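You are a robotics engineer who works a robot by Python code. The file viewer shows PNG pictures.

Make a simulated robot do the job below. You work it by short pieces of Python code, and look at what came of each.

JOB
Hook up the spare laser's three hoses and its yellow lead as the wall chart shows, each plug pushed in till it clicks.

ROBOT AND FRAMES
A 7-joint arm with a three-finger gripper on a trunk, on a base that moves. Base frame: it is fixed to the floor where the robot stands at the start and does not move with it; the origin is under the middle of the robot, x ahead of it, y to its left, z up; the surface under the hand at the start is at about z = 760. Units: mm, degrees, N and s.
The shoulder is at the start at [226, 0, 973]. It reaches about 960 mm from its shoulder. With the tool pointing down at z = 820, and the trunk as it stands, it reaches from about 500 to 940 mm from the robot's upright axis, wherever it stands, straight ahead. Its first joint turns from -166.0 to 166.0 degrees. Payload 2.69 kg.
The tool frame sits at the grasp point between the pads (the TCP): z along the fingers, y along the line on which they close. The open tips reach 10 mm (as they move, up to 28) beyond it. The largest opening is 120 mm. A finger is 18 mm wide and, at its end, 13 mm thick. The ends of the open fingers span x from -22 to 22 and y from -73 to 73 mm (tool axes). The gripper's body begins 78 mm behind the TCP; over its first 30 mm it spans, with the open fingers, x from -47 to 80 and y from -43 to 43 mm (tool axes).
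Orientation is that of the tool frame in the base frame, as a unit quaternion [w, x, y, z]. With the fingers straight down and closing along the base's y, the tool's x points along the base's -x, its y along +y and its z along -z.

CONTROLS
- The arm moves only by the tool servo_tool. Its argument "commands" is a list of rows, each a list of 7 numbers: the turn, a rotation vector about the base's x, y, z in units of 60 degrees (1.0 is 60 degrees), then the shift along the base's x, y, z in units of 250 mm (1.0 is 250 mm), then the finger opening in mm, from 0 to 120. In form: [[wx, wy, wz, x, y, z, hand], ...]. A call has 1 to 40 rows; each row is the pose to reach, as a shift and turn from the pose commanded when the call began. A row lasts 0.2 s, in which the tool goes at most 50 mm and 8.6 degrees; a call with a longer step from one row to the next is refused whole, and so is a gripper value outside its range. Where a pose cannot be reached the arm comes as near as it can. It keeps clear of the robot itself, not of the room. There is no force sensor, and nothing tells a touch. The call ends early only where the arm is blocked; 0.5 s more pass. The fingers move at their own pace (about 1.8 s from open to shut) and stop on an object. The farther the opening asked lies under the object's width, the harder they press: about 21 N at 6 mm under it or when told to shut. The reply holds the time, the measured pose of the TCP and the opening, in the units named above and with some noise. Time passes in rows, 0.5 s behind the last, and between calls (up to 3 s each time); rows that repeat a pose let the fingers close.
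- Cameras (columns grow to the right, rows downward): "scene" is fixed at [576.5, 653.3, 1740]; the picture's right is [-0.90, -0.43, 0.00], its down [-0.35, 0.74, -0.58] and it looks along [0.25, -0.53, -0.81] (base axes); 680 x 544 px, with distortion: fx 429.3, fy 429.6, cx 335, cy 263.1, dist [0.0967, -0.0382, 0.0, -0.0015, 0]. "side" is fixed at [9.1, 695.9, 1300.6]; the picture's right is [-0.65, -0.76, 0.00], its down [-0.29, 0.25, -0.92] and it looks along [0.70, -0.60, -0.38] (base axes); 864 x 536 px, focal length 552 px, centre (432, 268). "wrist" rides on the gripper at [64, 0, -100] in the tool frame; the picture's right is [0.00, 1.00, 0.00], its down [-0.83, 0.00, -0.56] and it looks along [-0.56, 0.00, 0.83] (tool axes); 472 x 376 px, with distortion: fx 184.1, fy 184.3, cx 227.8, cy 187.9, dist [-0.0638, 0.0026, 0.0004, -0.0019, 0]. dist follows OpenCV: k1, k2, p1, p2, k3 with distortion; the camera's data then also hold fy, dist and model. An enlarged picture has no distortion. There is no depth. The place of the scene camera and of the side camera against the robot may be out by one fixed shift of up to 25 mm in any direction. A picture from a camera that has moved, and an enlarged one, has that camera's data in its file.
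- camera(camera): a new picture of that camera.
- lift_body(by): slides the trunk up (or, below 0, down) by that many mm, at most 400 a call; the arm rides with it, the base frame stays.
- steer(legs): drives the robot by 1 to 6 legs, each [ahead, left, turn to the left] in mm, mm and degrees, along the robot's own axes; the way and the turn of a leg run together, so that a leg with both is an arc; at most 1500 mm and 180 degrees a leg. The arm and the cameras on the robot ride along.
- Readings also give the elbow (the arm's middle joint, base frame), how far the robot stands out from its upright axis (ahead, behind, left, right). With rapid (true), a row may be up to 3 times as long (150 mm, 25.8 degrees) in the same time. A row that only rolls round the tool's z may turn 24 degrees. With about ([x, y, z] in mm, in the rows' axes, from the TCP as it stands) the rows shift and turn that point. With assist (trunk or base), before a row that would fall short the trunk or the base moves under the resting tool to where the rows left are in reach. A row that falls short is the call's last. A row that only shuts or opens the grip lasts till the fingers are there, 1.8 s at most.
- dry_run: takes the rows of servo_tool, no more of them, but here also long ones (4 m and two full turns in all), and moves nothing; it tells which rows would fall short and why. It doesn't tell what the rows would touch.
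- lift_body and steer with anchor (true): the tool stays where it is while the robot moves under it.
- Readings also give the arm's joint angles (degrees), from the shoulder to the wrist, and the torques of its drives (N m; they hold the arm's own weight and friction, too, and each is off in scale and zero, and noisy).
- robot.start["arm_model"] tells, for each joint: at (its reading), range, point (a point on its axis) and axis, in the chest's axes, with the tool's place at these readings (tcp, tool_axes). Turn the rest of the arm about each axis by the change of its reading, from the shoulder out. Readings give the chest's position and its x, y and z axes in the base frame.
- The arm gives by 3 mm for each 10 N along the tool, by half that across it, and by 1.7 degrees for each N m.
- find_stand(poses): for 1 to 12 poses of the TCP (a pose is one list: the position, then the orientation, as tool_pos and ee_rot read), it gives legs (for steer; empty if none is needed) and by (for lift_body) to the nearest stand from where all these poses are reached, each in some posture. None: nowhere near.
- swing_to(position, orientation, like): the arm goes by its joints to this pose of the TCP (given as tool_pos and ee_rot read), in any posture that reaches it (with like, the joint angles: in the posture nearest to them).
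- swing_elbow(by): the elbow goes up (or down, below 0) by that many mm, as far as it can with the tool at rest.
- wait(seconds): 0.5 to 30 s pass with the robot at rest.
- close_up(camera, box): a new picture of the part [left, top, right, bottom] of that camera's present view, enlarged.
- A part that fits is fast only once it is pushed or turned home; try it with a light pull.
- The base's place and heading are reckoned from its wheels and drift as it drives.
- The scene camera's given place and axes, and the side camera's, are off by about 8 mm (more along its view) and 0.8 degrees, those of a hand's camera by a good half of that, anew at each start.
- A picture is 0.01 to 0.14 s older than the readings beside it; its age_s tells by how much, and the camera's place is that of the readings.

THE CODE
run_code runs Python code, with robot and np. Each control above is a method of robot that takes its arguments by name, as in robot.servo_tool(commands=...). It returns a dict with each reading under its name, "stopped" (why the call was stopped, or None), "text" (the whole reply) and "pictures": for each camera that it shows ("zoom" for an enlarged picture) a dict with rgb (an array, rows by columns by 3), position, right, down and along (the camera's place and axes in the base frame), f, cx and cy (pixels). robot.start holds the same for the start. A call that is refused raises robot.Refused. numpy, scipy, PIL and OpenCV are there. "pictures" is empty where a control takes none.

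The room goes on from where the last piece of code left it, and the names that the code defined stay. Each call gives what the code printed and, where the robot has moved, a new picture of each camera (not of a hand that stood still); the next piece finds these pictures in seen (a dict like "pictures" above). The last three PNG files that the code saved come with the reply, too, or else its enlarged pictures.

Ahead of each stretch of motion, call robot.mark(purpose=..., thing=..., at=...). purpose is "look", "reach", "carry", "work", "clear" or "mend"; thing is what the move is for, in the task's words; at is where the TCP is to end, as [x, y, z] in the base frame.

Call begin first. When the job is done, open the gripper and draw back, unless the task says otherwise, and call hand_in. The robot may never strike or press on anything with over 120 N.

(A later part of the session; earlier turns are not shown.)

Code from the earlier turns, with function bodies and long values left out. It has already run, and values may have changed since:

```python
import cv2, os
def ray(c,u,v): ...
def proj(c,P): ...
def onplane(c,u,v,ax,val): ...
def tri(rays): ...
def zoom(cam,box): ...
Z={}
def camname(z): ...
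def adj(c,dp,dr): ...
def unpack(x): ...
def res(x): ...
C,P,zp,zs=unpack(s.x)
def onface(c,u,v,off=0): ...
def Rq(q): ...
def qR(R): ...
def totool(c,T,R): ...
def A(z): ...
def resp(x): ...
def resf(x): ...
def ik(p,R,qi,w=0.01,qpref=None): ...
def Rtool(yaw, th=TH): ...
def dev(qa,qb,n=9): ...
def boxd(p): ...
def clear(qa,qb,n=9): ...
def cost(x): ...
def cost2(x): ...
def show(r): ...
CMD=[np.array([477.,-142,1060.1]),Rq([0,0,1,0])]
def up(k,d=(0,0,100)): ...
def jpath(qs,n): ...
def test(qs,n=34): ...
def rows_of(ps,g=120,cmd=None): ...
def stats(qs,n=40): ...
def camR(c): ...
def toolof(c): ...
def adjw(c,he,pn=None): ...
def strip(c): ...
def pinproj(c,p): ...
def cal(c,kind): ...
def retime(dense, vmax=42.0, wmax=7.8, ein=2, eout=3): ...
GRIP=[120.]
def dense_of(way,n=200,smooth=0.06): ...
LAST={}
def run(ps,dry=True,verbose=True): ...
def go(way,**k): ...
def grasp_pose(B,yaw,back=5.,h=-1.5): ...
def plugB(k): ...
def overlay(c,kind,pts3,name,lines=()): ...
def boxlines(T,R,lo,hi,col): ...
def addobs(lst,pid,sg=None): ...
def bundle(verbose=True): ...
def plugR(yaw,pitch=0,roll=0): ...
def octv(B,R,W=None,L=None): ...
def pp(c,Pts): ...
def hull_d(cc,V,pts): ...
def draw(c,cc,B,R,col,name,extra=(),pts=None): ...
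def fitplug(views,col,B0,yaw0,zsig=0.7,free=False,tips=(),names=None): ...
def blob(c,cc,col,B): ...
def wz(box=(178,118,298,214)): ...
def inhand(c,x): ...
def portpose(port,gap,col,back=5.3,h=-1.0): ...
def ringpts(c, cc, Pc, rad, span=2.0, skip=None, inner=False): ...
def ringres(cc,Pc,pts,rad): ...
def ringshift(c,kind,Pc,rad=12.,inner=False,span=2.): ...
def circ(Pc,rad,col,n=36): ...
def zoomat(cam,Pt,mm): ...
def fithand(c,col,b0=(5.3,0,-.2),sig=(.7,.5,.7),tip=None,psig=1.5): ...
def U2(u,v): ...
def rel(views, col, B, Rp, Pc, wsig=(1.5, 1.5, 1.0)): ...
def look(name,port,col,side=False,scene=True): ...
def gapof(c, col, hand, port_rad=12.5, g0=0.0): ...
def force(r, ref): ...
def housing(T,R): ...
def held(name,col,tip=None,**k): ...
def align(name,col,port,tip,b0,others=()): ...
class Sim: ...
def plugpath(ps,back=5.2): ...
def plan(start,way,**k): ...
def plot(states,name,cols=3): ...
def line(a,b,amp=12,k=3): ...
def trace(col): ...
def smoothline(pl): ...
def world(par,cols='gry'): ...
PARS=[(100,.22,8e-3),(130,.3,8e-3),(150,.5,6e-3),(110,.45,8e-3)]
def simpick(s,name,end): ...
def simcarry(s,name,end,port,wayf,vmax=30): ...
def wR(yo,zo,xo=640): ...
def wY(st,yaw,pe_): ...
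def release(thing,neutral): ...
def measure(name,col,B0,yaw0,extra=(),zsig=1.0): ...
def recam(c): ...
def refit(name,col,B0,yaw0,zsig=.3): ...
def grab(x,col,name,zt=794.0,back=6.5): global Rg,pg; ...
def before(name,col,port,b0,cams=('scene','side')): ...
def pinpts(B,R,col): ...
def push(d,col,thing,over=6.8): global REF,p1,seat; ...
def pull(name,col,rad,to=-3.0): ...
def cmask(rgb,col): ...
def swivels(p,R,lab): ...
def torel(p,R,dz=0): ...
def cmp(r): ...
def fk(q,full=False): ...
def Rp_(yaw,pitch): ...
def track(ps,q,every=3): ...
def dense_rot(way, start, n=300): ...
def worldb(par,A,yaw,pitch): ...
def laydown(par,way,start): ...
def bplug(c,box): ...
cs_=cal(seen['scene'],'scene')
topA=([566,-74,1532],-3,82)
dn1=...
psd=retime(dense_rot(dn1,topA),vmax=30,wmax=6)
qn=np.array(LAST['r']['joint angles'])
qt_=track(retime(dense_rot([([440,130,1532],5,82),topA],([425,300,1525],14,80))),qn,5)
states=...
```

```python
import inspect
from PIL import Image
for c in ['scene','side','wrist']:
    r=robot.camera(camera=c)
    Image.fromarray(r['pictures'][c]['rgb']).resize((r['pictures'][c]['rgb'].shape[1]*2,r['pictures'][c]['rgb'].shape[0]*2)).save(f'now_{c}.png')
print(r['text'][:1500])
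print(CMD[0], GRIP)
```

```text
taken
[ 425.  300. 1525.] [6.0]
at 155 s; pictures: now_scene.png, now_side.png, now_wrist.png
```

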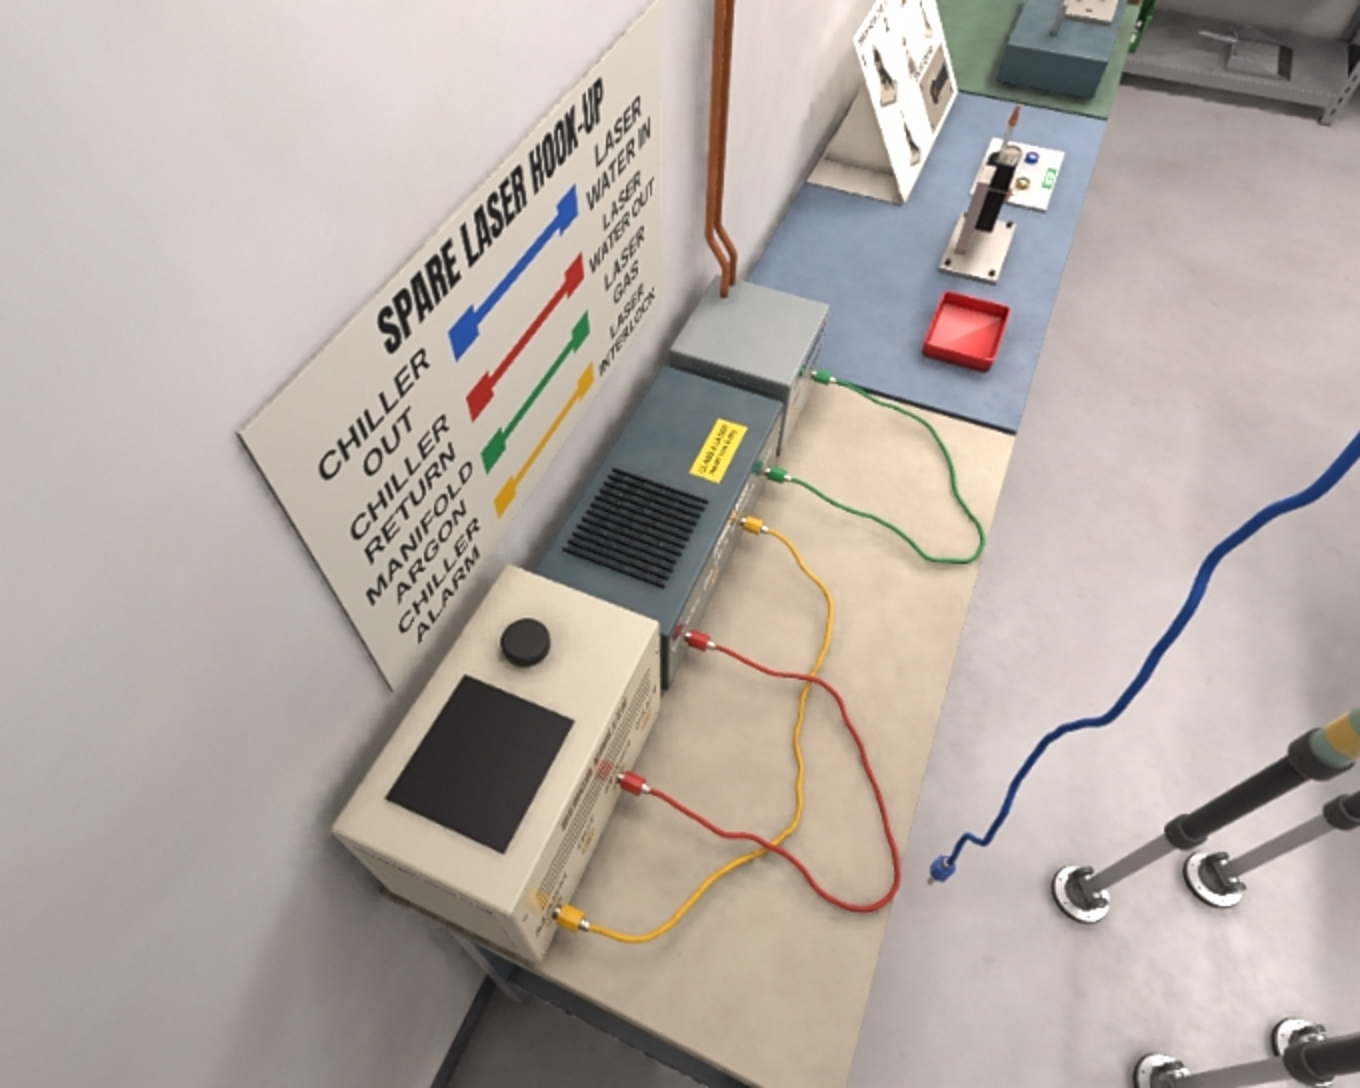

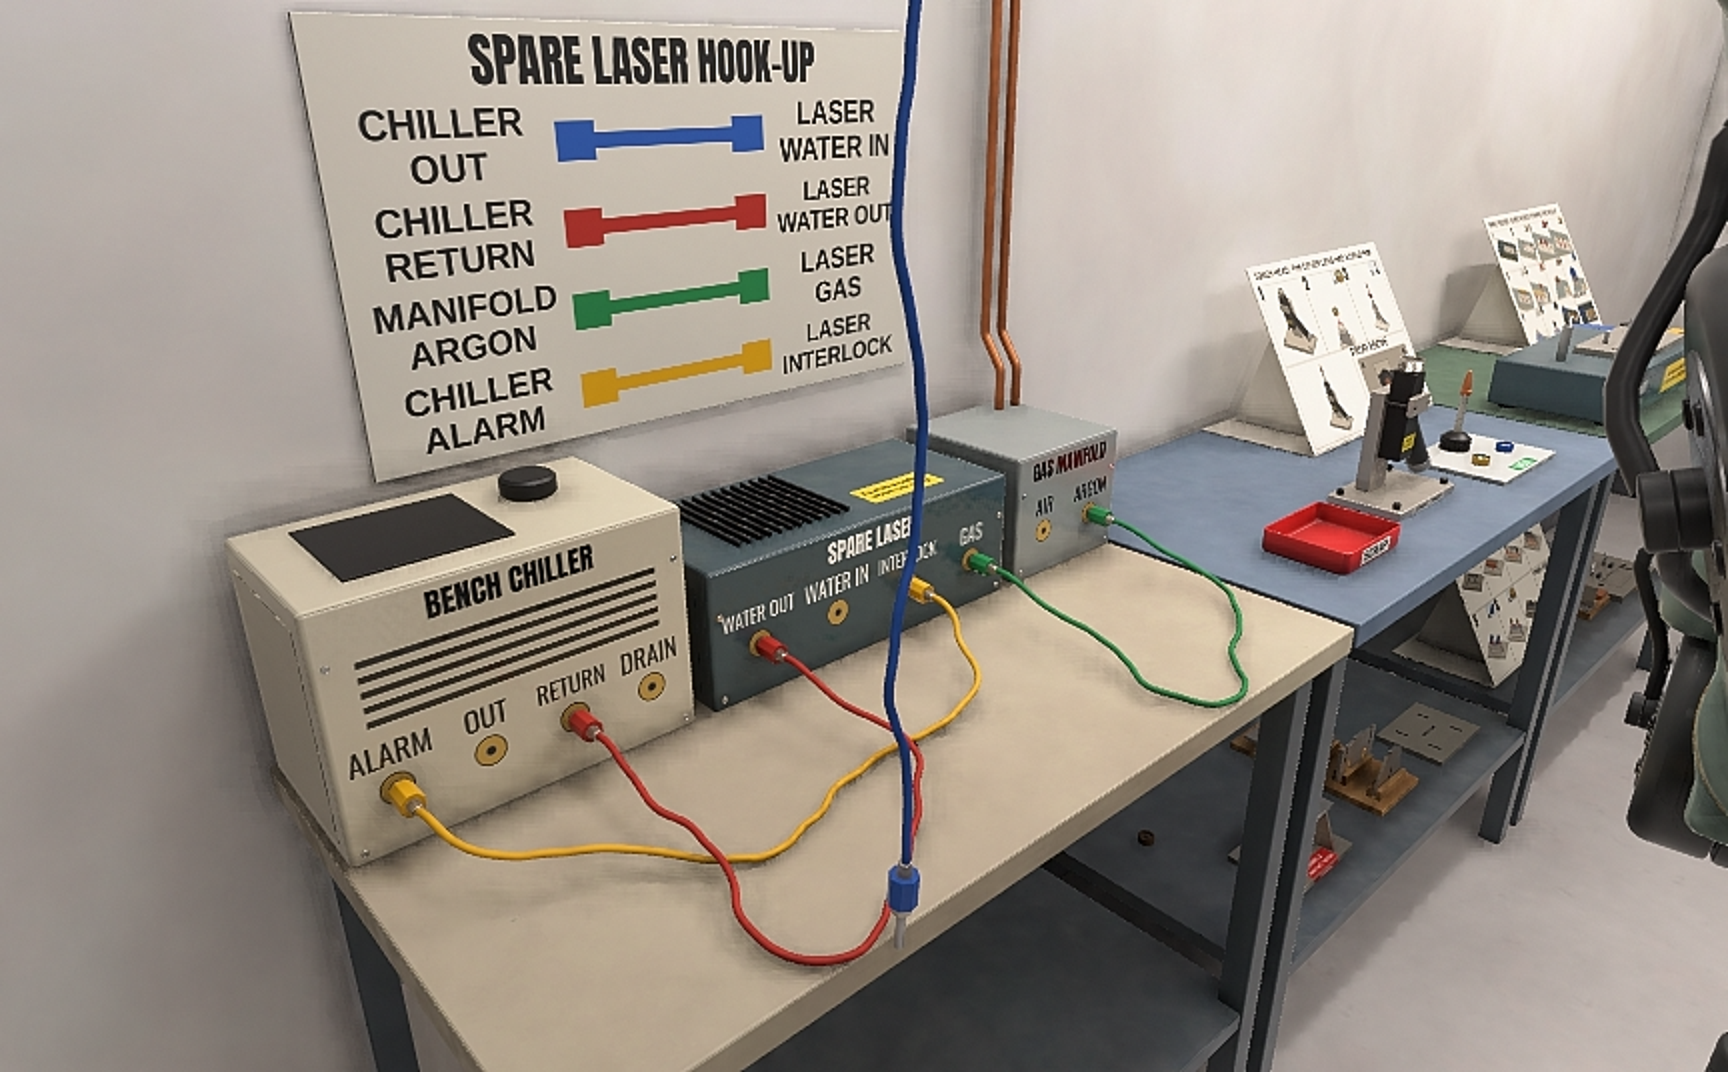

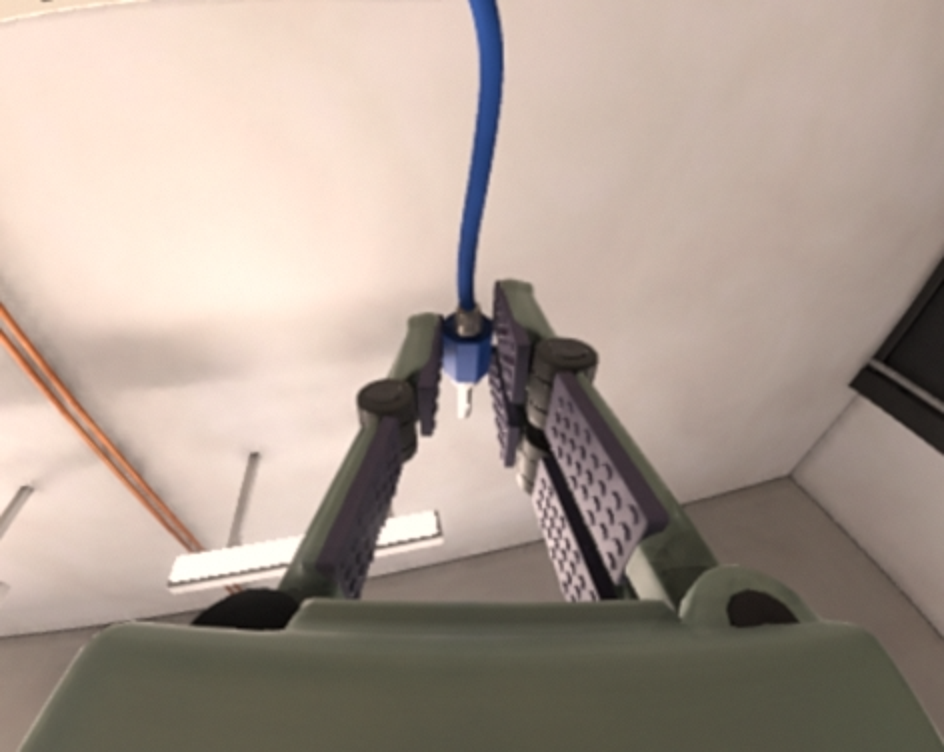

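```python
topA=([566,-64,1532],-3,82)
dn=dense_rot([([440,130,1532],5,82), topA], ([425,300,1525],14,80))
print(type(dn),len(dn),dn[0],dn[-1])
pp=np.array([d[0] for d in dn]); s=np.r_[0,np.cumsum(np.linalg.norm(np.diff(pp,axis=0),axis=1))]
print(s[-1])
print(CMD[1]); 
```

```text
<class 'list'> 300 (array([ 425.,  300., 1525.]), array([[ 0.08, -0.24,  0.97],
       [ 0.02,  0.97,  0.24],
       [-1.  ,  0.  ,  0.09]]), 6.0) (array([ 566.,  -64., 1532.]), array([[ 0.12,  0.05,  0.99],
       [-0.01,  1.  , -0.05],
       [-0.99,  0.  ,  0.12]]), 6.0)
406.0224976000607
[[ 0.08 -0.24  0.97]
 [ 0.02  0.97  0.24]
 [-1.    0.    0.09]]
at 155 s; pictures: none, as the robot has not moved
```

```python
N=22
t=np.arange(1,N+1)/N
u=t-np.sin(2*np.pi*t)/(2*np.pi)
idx=[int(np.argmin(abs(s-ui*s[-1]))) for ui in u]
# finer interpolation of position
rows=[]
for ui,i in zip(u,idx):
    p=np.array([np.interp(ui*s[-1],s,pp[:,k]) for k in range(3)])
    rows.append((p,dn[i][1],6.0))
robot.mark(purpose='mend',thing='blue hose, back onto the bench',at=[566,-64,1532])
r=run(rows)
print(CMD[0], LAST['r']['tool_pos'] if 'tool_pos' in LAST['r'] else LAST['r'].keys())
```

```text
None t 159.4 pos [566.8, -63.2, 1532.0] rot [0.747, 0.017, 0.664, -0.019] open 18.9 
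 q [23.1, 117.5, 35.4, 87.5, -23.4, -95.7, -40.3] elbow [380.0, 166.0, 1223.6] chest [-7.3, 70.8, 1029.7] base [-107.5, -2.6, 34.5] 
 tq [-0.17, 15.02, -5.91, -1.6, 1.23, 1.5, 0.03]
 err [0.8 0.8 0. ] [0.02 0.27 0.08]
[ 566.  -64. 1532.] [566.8, -63.2, 1532.0]
at 160 s; pictures: scene, wrist, side
```

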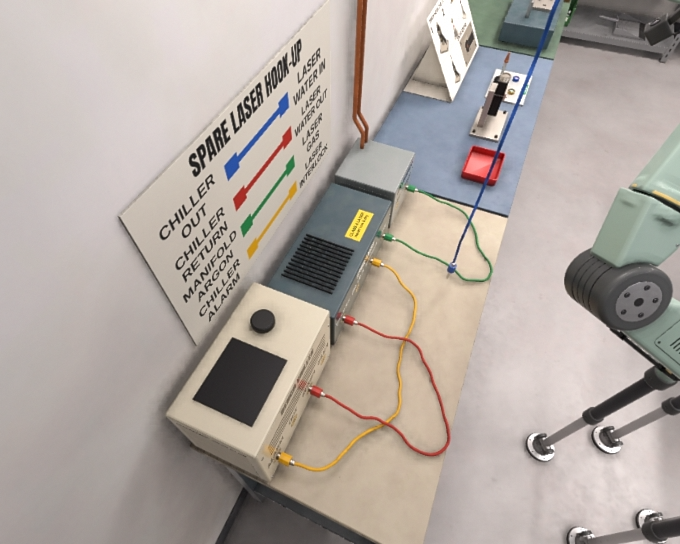

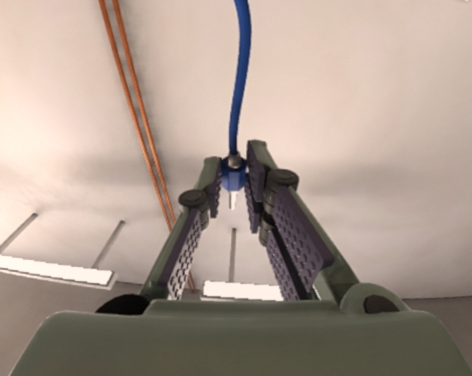

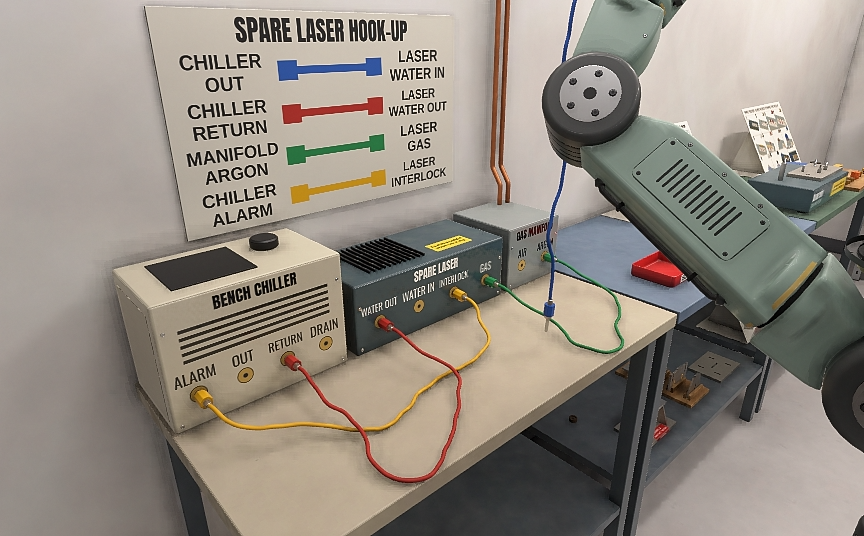

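```python
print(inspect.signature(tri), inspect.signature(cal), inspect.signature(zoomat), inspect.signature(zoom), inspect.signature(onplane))
cs=cal(seen['scene'],'scene'); cd=cal(seen['side'],'side')
print(tri([(cs,(451.5,268)),(cd,(549.3,308.5))]) if True else None)
```

```text
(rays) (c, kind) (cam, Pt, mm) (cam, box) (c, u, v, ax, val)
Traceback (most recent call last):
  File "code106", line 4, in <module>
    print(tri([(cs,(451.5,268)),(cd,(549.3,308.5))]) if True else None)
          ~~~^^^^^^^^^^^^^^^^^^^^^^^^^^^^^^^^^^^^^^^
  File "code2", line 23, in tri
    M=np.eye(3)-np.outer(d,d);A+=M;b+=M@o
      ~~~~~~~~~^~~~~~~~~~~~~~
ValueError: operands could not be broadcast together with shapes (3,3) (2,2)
at 160 s; pictures: none, as the robot has not moved
```

```python
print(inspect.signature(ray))
print(tri([ray(cs,451.5,268),ray(cd,549.3,308.5)]))
print(tri([ray(cs,448.5,274),ray(cd,546.3,331)]))
dn1=[([572,-40,1470],0,80),([590,70,1335],8,72),([625,250,1130],25,52),([660,405,950],30,20),([680,438,880],12,5),([690,433,840],1.6,0)]
dd=dense_rot(dn1,topA); rs=retime(dd,vmax=30,wmax=6)
print(len(rs)); 
for i,x in enumerate(rs): print(i,np.round(x[0]))
```

```text
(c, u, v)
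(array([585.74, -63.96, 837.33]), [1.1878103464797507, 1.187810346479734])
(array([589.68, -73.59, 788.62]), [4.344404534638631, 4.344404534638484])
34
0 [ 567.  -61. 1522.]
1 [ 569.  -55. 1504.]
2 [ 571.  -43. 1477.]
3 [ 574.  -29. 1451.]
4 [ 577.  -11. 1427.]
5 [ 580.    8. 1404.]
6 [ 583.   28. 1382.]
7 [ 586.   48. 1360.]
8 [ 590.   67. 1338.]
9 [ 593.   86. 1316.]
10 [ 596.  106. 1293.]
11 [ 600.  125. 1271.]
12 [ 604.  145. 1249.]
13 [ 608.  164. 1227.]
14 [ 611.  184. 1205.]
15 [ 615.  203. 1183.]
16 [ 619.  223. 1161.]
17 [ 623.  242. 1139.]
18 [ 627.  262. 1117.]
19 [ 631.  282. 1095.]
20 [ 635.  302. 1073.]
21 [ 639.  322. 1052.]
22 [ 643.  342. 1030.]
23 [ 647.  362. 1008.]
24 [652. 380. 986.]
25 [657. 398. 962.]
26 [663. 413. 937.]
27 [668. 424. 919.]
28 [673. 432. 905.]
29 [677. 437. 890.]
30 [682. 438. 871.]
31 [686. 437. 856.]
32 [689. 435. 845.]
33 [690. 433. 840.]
at 160 s; pictures: none, as the robot has not moved
```

```python
dA=[([571,-42,1470],0,80),([588,70,1335],8,72),([622,250,1130],25,52)]
rs=retime(dense_rot(dA,topA),vmax=30,wmax=6)
robot.mark(purpose='carry',thing='blue hose plug, to the chiller OUT port',at=[690,433,840])
r=run(rs)
```

```text
None t 165.1 pos [622.1, 249.9, 1129.5] rot [0.539, -0.18, 0.814, 0.119] open 18.9 
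 q [-12.1, 71.3, 41.4, 124.1, -20.5, -113.4, -43.5] elbow [332.6, 366.2, 941.3] chest [-7.0, 71.1, 1031.3] base [-107.5, -2.6, 34.5] 
 tq [0.71, 17.53, -6.81, 0.83, 0.96, 1.14, 0.05]
 err [ 0.1 -0.1 -0.5] [-0.01 -0.02 -0.07]
at 165 s; pictures: scene, wrist, side
```

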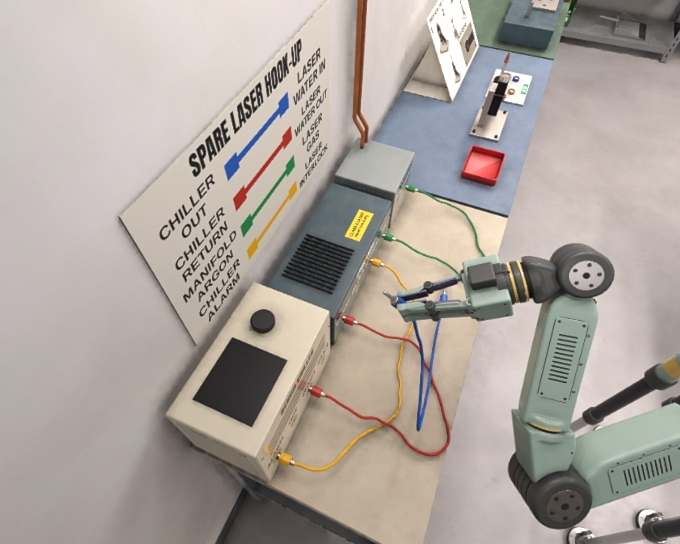

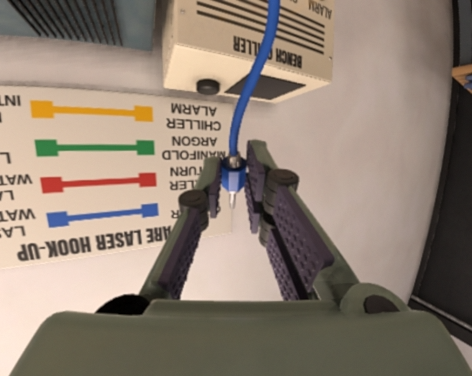

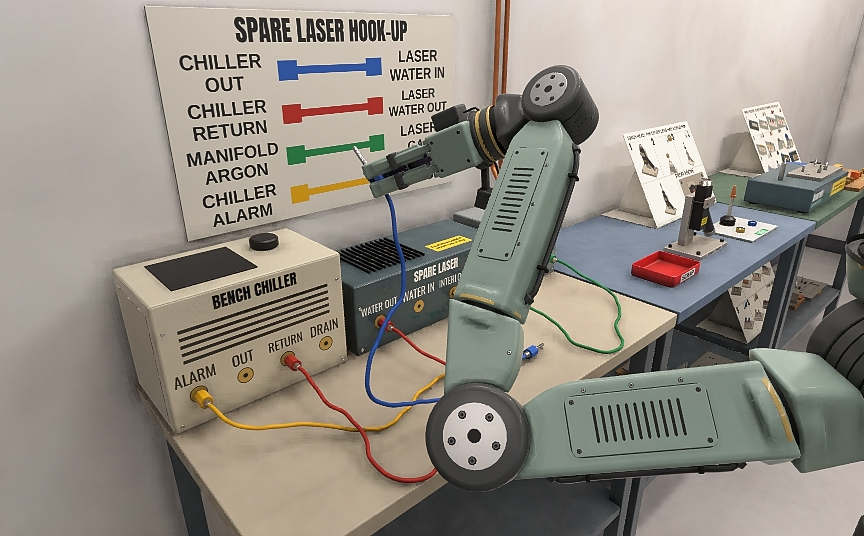

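```python
cs=cal(seen['scene'],'scene'); cd=cal(seen['side'],'side')
print(tri([ray(cs,443,297),ray(cd,530,352)]), onplane(cd,530,352,2,769), onplane(cd,543,345,2,769))
print(onplane(cs,419,429,2,800), onplane(cs,419,429,2,850))
z=robot.close_up(camera='side',box=[340,290,640,476])
pe,Re=portpose(P['OUT']+np.array([0,-1,-1.3]),22,'b',back=5.0,h=-1.0)
print(pe,Re)
```

```text
(array([580.67, -14.61, 768.85]), [1.7179985444299957, 1.7179985444299666]) [580.4 -12.  769. ] [580.83 -49.41 769.  ]
[534.69 336.01 800.  ] [537.81 352.31 850.  ]
[693.2  431.32 839.41] [[-0.97 -0.03  0.26]
 [-0.03  1.    0.01]
 [-0.26  0.   -0.97]]
at 165 s; pictures: 363_zoom.png
```

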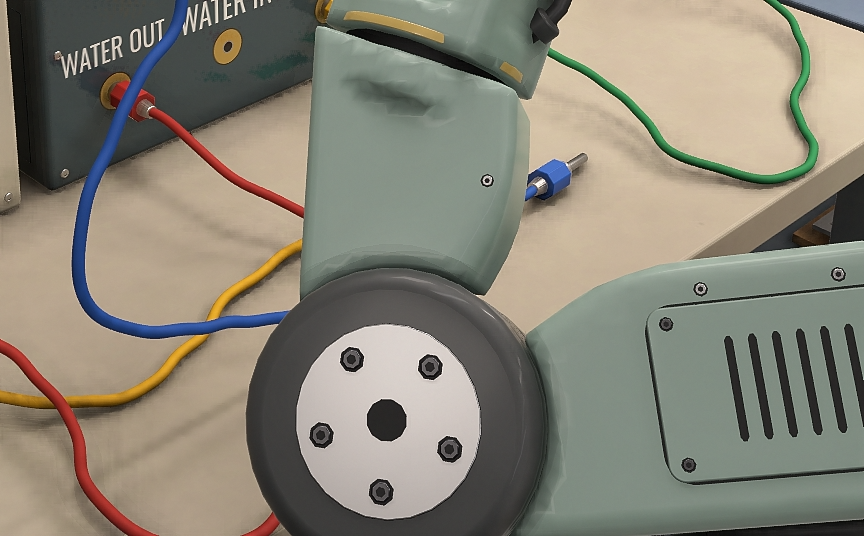

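```python
dB=[([658,400,955],28,20),([680,436,880],11,5),(list(pe),1.6,0)]
dd=dense_rot(dB,([622,250,1130],25,52))
print(np.abs(dd[-1][1]-Re).max())
rs=retime(dd,vmax=30,wmax=6)
print(len(rs))
robot.mark(purpose='carry',thing='blue hose plug, to the chiller OUT port',at=[float(v) for v in pe])
r=run(rs)
before('out','b',P['OUT'],(5.0,0,1))
```

```text
6.938893903907228e-18
17
None t 168.9 pos [690.8, 430.7, 839.3] rot [0.129, -0.013, 0.992, 0.002] open 18.9 
 q [-15.9, 66.5, 41.6, 68.7, -45.4, -104.9, 3.2] elbow [310.6, 378.4, 912.7] chest [-7.3, 71.4, 1030.7] base [-107.5, -2.6, 34.5] 
 tq [0.01, 23.45, -6.1, 6.22, 0.03, 0.6, 0.07]
 err [-2.4 -0.6 -0.1] [ 0.03  0.18 -0.09]
Traceback (most recent call last):
  File "code67", line 5, in before
    xh,B,Rp=held('w_'+name,col,b0=b0)
            ~~~~^^^^^^^^^^^^^^^^^^^^^
  File "code50", line 5, in held
    Z[name]=wz((186,148,286,228));x,B,Rp,pts_=fithand(Z[name],col,tip=tip,**k);print(x)
                                              ~~~~~~~^^^^^^^^^^^^^^^^^^^^^^^^^
  File "code39", line 11, in fithand
    B0=E+M@np.array(b0);pts,ce,sc=blob(c,cc,col,B0)
                                  ~~~~^^^^^^^^^^^^^
  File "code32", line 5, in blob
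    n,lab,st,ce=cv2.connectedComponentsWithStats(mo);u=pp(cc,B)[0]
                                                       ~~^^^^^^
TypeError: 'numpy.ndarray' object is not callable
at 169 s; pictures: scene, wrist, side, 366_zoom.png
```

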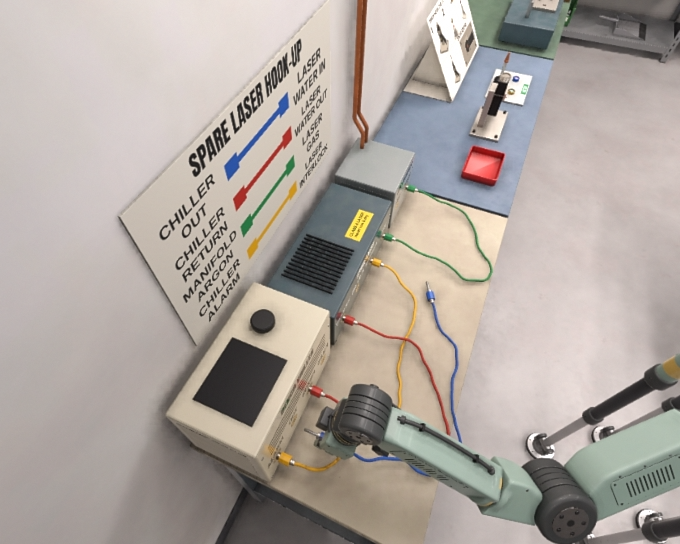

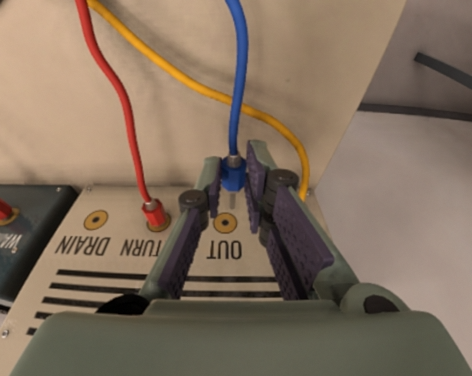

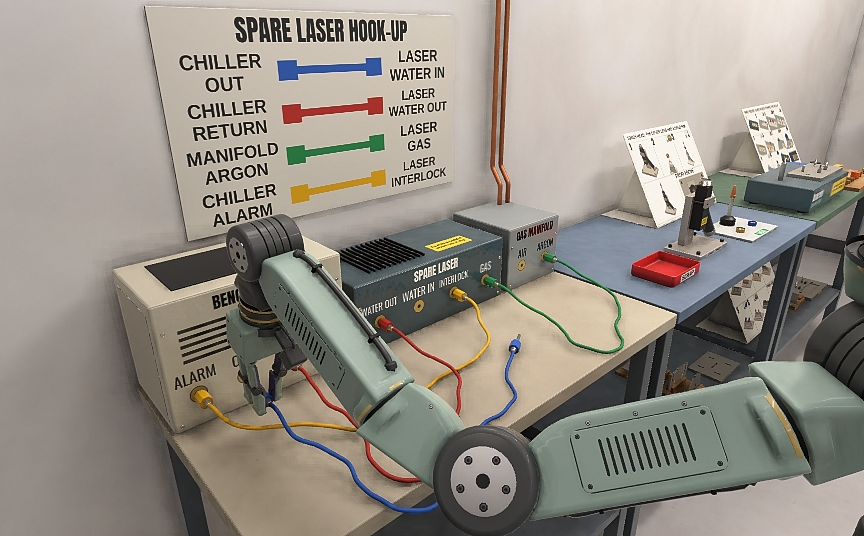

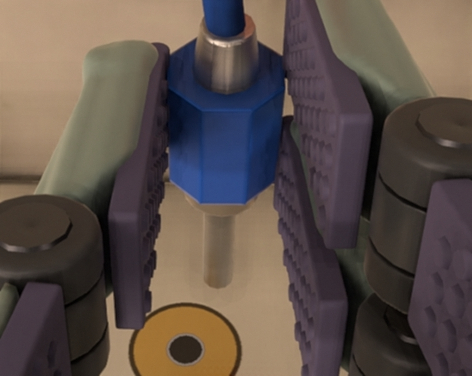

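```python
import types,dis
G=globals()
mine={'pp','N','t','u','s','idx','rows','dn','dd','rs','cs','cd','z','dA','dB','c','f','x','i','p','ui','r','dn1'}
def gl(code):
    out=set()
    for ins in dis.get_instructions(code):
        if ins.opname in('LOAD_GLOBAL','LOAD_NAME'): out.add(ins.argval)
    for k in code.co_consts:
        if isinstance(k,types.CodeType): out|=gl(k)
    return out
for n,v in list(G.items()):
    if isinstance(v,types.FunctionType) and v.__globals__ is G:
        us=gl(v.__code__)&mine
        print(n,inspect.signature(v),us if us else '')
print(cs.keys())
```

```text
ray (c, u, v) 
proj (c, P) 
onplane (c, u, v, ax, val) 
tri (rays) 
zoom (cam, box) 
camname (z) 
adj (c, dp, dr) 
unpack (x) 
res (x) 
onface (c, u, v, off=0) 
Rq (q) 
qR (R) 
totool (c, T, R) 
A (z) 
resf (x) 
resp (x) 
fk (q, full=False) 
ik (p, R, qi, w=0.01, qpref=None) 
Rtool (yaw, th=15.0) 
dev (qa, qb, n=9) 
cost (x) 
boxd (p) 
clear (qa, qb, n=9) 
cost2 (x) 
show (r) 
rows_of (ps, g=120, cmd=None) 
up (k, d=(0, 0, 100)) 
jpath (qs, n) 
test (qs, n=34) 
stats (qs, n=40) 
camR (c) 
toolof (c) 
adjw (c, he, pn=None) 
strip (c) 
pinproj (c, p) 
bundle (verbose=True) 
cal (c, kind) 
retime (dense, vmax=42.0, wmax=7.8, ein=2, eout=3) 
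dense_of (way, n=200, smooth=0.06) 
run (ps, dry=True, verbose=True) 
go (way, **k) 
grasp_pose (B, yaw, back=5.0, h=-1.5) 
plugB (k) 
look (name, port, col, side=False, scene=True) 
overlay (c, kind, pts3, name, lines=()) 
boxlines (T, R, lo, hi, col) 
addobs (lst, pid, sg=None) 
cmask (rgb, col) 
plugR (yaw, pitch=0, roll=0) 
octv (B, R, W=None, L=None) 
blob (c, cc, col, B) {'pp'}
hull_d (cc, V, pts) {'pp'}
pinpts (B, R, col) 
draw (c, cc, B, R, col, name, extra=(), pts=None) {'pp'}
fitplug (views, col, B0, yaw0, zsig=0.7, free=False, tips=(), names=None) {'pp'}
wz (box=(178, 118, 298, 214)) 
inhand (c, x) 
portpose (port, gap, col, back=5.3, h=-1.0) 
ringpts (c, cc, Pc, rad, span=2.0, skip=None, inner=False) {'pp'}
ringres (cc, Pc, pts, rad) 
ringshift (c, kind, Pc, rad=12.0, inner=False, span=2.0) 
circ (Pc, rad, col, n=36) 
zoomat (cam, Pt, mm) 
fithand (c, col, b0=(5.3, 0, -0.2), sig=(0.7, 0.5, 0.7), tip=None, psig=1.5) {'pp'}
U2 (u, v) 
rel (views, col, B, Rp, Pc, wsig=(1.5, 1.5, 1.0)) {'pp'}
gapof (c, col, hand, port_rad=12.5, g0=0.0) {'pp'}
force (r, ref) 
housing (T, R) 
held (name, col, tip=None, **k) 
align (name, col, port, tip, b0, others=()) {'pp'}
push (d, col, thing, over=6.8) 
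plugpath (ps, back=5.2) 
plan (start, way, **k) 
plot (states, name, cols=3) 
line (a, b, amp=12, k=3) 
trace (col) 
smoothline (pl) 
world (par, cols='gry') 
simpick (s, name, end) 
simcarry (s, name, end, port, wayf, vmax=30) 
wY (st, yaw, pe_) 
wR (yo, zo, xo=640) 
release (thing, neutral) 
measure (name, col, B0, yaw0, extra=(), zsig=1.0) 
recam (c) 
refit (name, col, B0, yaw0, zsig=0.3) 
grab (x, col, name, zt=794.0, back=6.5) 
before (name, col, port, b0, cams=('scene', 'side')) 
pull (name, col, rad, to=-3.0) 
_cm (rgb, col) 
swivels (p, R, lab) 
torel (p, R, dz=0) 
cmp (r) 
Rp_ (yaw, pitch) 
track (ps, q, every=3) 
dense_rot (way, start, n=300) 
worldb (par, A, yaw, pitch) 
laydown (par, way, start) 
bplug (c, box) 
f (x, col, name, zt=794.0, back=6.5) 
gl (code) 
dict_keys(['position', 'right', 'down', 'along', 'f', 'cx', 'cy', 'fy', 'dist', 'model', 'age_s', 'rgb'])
at 169 s; pictures: none, as the robot has not moved
```

```python
print([ (i_.opname,i_.argval) for i_ in dis.get_instructions(proj.__code__) if i_.opname.startswith(('LOAD','STORE','RETURN','BINARY','COMPARE'))])
print([ (i_.opname,i_.argval) for i_ in dis.get_instructions(pinproj.__code__) if i_.opname.startswith(('LOAD','STORE','RETURN','BINARY','COMPARE'))])
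print([ (i_.opname,i_.argval) for i_ in dis.get_instructions(hull_d.__code__) if i_.opname.startswith(('LOAD','STORE','RETURN','BINARY','COMPARE'))])
print(proj(cs,np.array([[580,-13,769.],[600,0,769]])) if True else 0)
print(proj(cs,np.array([580,-13,769.])))
```

```text
[('LOAD_GLOBAL', 'np'), ('LOAD_ATTR', 'atleast_2d'), ('LOAD_GLOBAL', 'np'), ('LOAD_ATTR', 'array'), ('LOAD_FAST', 'P'), ('LOAD_GLOBAL', 'float'), ('LOAD_FAST', 'c'), ('LOAD_CONST', 'position'), ('BINARY_SUBSCR', None), ('BINARY_OP', 10), ('STORE_FAST', 'P'), ('LOAD_GLOBAL', 'np'), ('LOAD_ATTR', 'stack'), ('LOAD_FAST_LOAD_FAST', ('P', 'c')), ('LOAD_CONST', 'right'), ('BINARY_SUBSCR', None), ('BINARY_OP', 4), ('LOAD_FAST_LOAD_FAST', ('P', 'c')), ('LOAD_CONST', 'down'), ('BINARY_SUBSCR', None), ('BINARY_OP', 4), ('LOAD_FAST_LOAD_FAST', ('P', 'c')), ('LOAD_CONST', 'along'), ('BINARY_SUBSCR', None), ('BINARY_OP', 4), ('LOAD_CONST', 1), ('STORE_FAST', 'Q'), ('LOAD_GLOBAL', 'np'), ('LOAD_ATTR', 'array'), ('LOAD_FAST', 'c'), ('LOAD_CONST', 'f'), ('BINARY_SUBSCR', None), ('LOAD_CONST', 0), ('LOAD_FAST', 'c'), ('LOAD_CONST', 'cx'), ('BINARY_SUBSCR', None), ('LOAD_CONST', 0), ('LOAD_FAST', 'c'), ('LOAD_ATTR', 'get'), ('LOAD_CONST', 'fy'), ('LOAD_FAST', 'c'), ('LOAD_CONST', 'f'), ('BINARY_SUBSCR', None), ('LOAD_FAST', 'c'), ('LOAD_CONST', 'cy'), ('BINARY_SUBSCR', None), ('LOAD_CONST', (0, 0, 1)), ('STORE_FAST', 'K'), ('LOAD_FAST', 'c'), ('LOAD_ATTR', 'get'), ('LOAD_CONST', 'dist'), ('STORE_FAST_LOAD_FAST', ('d', 'd')), ('LOAD_GLOBAL', 'np'), ('LOAD_ATTR', 'zeros'), ('LOAD_CONST', 5), ('LOAD_GLOBAL', 'np'), ('LOAD_ATTR', 'array'), ('LOAD_FAST', 'd'), ('STORE_FAST', 'd'), ('LOAD_GLOBAL', 'cv2'), ('LOAD_ATTR', 'projectPoints'), ('LOAD_FAST', 'Q'), ('LOAD_GLOBAL', 'np'), ('LOAD_ATTR', 'zeros'), ('LOAD_CONST', 3), ('LOAD_GLOBAL',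 'np'), ('LOAD_ATTR', 'zeros'), ('LOAD_CONST', 3), ('LOAD_FAST_LOAD_FAST', ('K', 'd')), ('LOAD_CONST', 0), ('BINARY_SUBSCR', None), ('LOAD_CONST', None), ('LOAD_CONST', None), ('LOAD_CONST', 0), ('BINARY_SUBSCR', None), ('RETURN_VALUE', None)]
[('LOAD_FAST_LOAD_FAST', ('p', 'c')), ('LOAD_CONST', 'position'), ('BINARY_SUBSCR', None), ('BINARY_OP', 10), ('STORE_FAST_LOAD_FAST', ('d', 'd')), ('LOAD_FAST', 'c'), ('LOAD_CONST', 'right'), ('BINARY_SUBSCR', None), ('BINARY_OP', 4), ('STORE_FAST_LOAD_FAST', ('x', 'd')), ('LOAD_FAST', 'c'), ('LOAD_CONST', 'down'), ('BINARY_SUBSCR', None), ('BINARY_OP', 4), ('STORE_FAST_LOAD_FAST', ('y', 'd')), ('LOAD_FAST', 'c'), ('LOAD_CONST', 'along'), ('BINARY_SUBSCR', None), ('BINARY_OP', 4), ('STORE_FAST', 'z'), ('LOAD_GLOBAL', 'np'), ('LOAD_ATTR', 'array'), ('LOAD_FAST', 'c'), ('LOAD_CONST', 'f'), ('BINARY_SUBSCR', None), ('LOAD_FAST', 'x'), ('BINARY_OP', 5), ('LOAD_FAST', 'z'), ('BINARY_OP', 11), ('LOAD_FAST', 'c'), ('LOAD_CONST', 'cx'), ('BINARY_SUBSCR', None), ('BINARY_OP', 0), ('LOAD_FAST', 'c'), ('LOAD_ATTR', 'get'), ('LOAD_CONST', 'fy'), ('LOAD_FAST', 'c'), ('LOAD_CONST', 'f'), ('BINARY_SUBSCR', None), ('LOAD_FAST', 'y'), ('BINARY_OP', 5), ('LOAD_FAST', 'z'), ('BINARY_OP', 11), ('LOAD_FAST', 'c'), ('LOAD_CONST', 'cy'), ('BINARY_SUBSCR', None), ('BINARY_OP', 0), ('RETURN_VALUE', None)]
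[('LOAD_GLOBAL', 'ConvexHull'), ('LOAD_GLOBAL', 'pp'), ('LOAD_FAST_LOAD_FAST', ('cc', 'V')), ('STORE_FAST_LOAD_FAST', ('h', 'pts')), ('LOAD_FAST', 'h'), ('LOAD_ATTR', 'equations'), ('LOAD_CONST', None), ('LOAD_CONST', None), ('LOAD_CONST', None), ('LOAD_CONST', 2), ('BINARY_SUBSCR', None), ('LOAD_ATTR', 'T'), ('BINARY_OP', 4), ('LOAD_FAST', 'h'), ('LOAD_ATTR', 'equations'), ('LOAD_CONST', None), ('LOAD_CONST', None), ('LOAD_CONST', 2), ('BINARY_SUBSCR', None), ('BINARY_OP', 0), ('LOAD_ATTR', 'max'), ('LOAD_CONST', 1), ('LOAD_CONST', 0.5), ('BINARY_OP', 0), ('RETURN_VALUE', None)]
[[442.59 297.98]
 [433.66 299.01]]
[[442.59 297.98]]
at 169 s; pictures: none, as the robot has not moved
```

```python
pp=lambda c,Pts: proj(c,Pts)
before('out','b',P['OUT'],(5.0,0,1))
```

```text
[ 3.45 -0.08  2.76  0.3  -8.02  0.36]
at 169 s; pictures: o1.png, o2.png, o3.png
```

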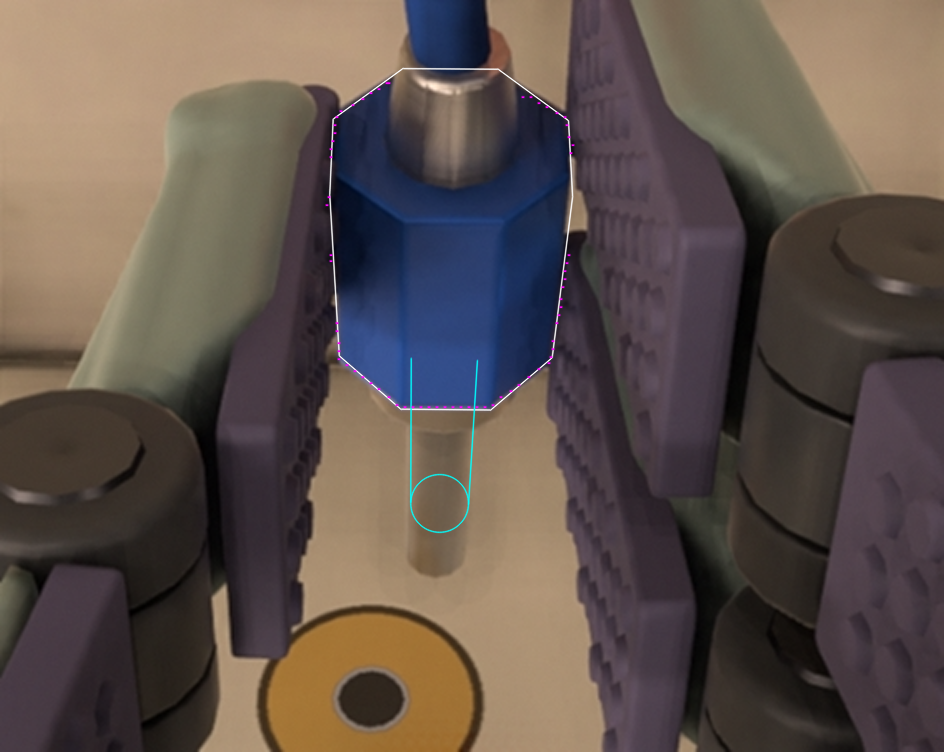

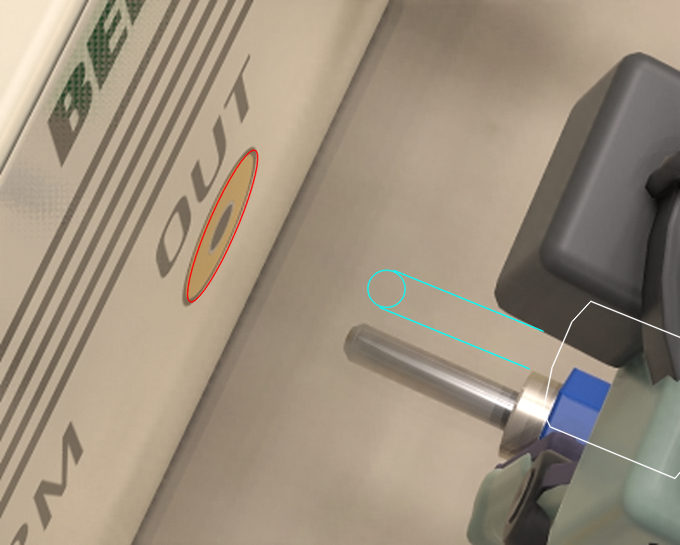

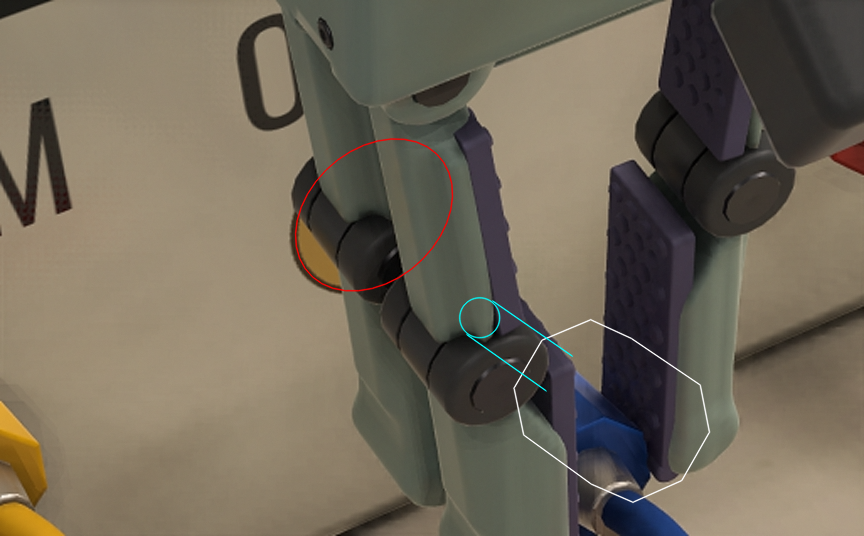

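```python
print({k:np.round(v,1) for k,v in P.items()})
zD=wz((66,192,126,240)); Image.fromarray(zD['rgb']).resize((944,752)).save('o1.png')
zO=wz((196,198,256,246)); Image.fromarray(zO['rgb']).resize((944,752)).save('o2.png')
zE=wz((60,150,330,365)); Image.fromarray(zE['rgb']).resize((944,752)).save('o3.png')
print(zD['rgb'].shape, zD.keys())
```

```text
{'AIR': array([ 791.6, -228.5,  815.5]), 'ALARM': array([772.3, 506.6, 815.4]), 'ARGON': array([ 793.9, -312.4,  815.4]), 'DRAIN': array([778.1, 290.9, 815.4]), 'GAS': array([ 789. , -107.1,  815.4]), 'INTER': array([786.4, -13.2, 815.4]), 'OUT': array([774.2, 434.6, 815.4]), 'RETURN': array([775.9, 363.1, 815.5]), 'WIN': array([783.9,  80.8, 815.3]), 'WOUT': array([781.3, 174.9, 815.4]), 'bLj': array([513.2, 390.6, 770.6]), 'bLt': array([511.1, 455.9, 770.1]), 'bRj': array([ 527.7, -254.3,  770.5]), 'bRt': array([ 529.3, -317.7,  770.4]), 'gLj': array([719.6, 381.5, 771.1]), 'gLt': array([717.9, 446.3, 770.3]), 'gRj': array([ 735.5, -263.5,  770.3]), 'gRt': array([ 737. , -326.6,  770.5]), 'rLj': array([664.4, 425.5, 770.4]), 'rLt': array([662.1, 490.1, 770.2]), 'rRj': array([ 683.5, -219.5,  770.1]), 'rRt': array([ 685. , -283.1,  770.5]), 'yLj': array([567.8, 372.7, 770.7]), 'yLt': array([564.8, 417.1, 770. ]), 'yRj': array([ 607.5, -271.5,  770.1]), 'yRt': array([ 610.3, -313.9,  770.5])}
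(376, 472, 3) dict_keys(['position', 'right', 'down', 'along', 'f', 'cx', 'cy', 'age_s', 'rgb'])
at 169 s; pictures: o1.png, o2.png, o3.png
```

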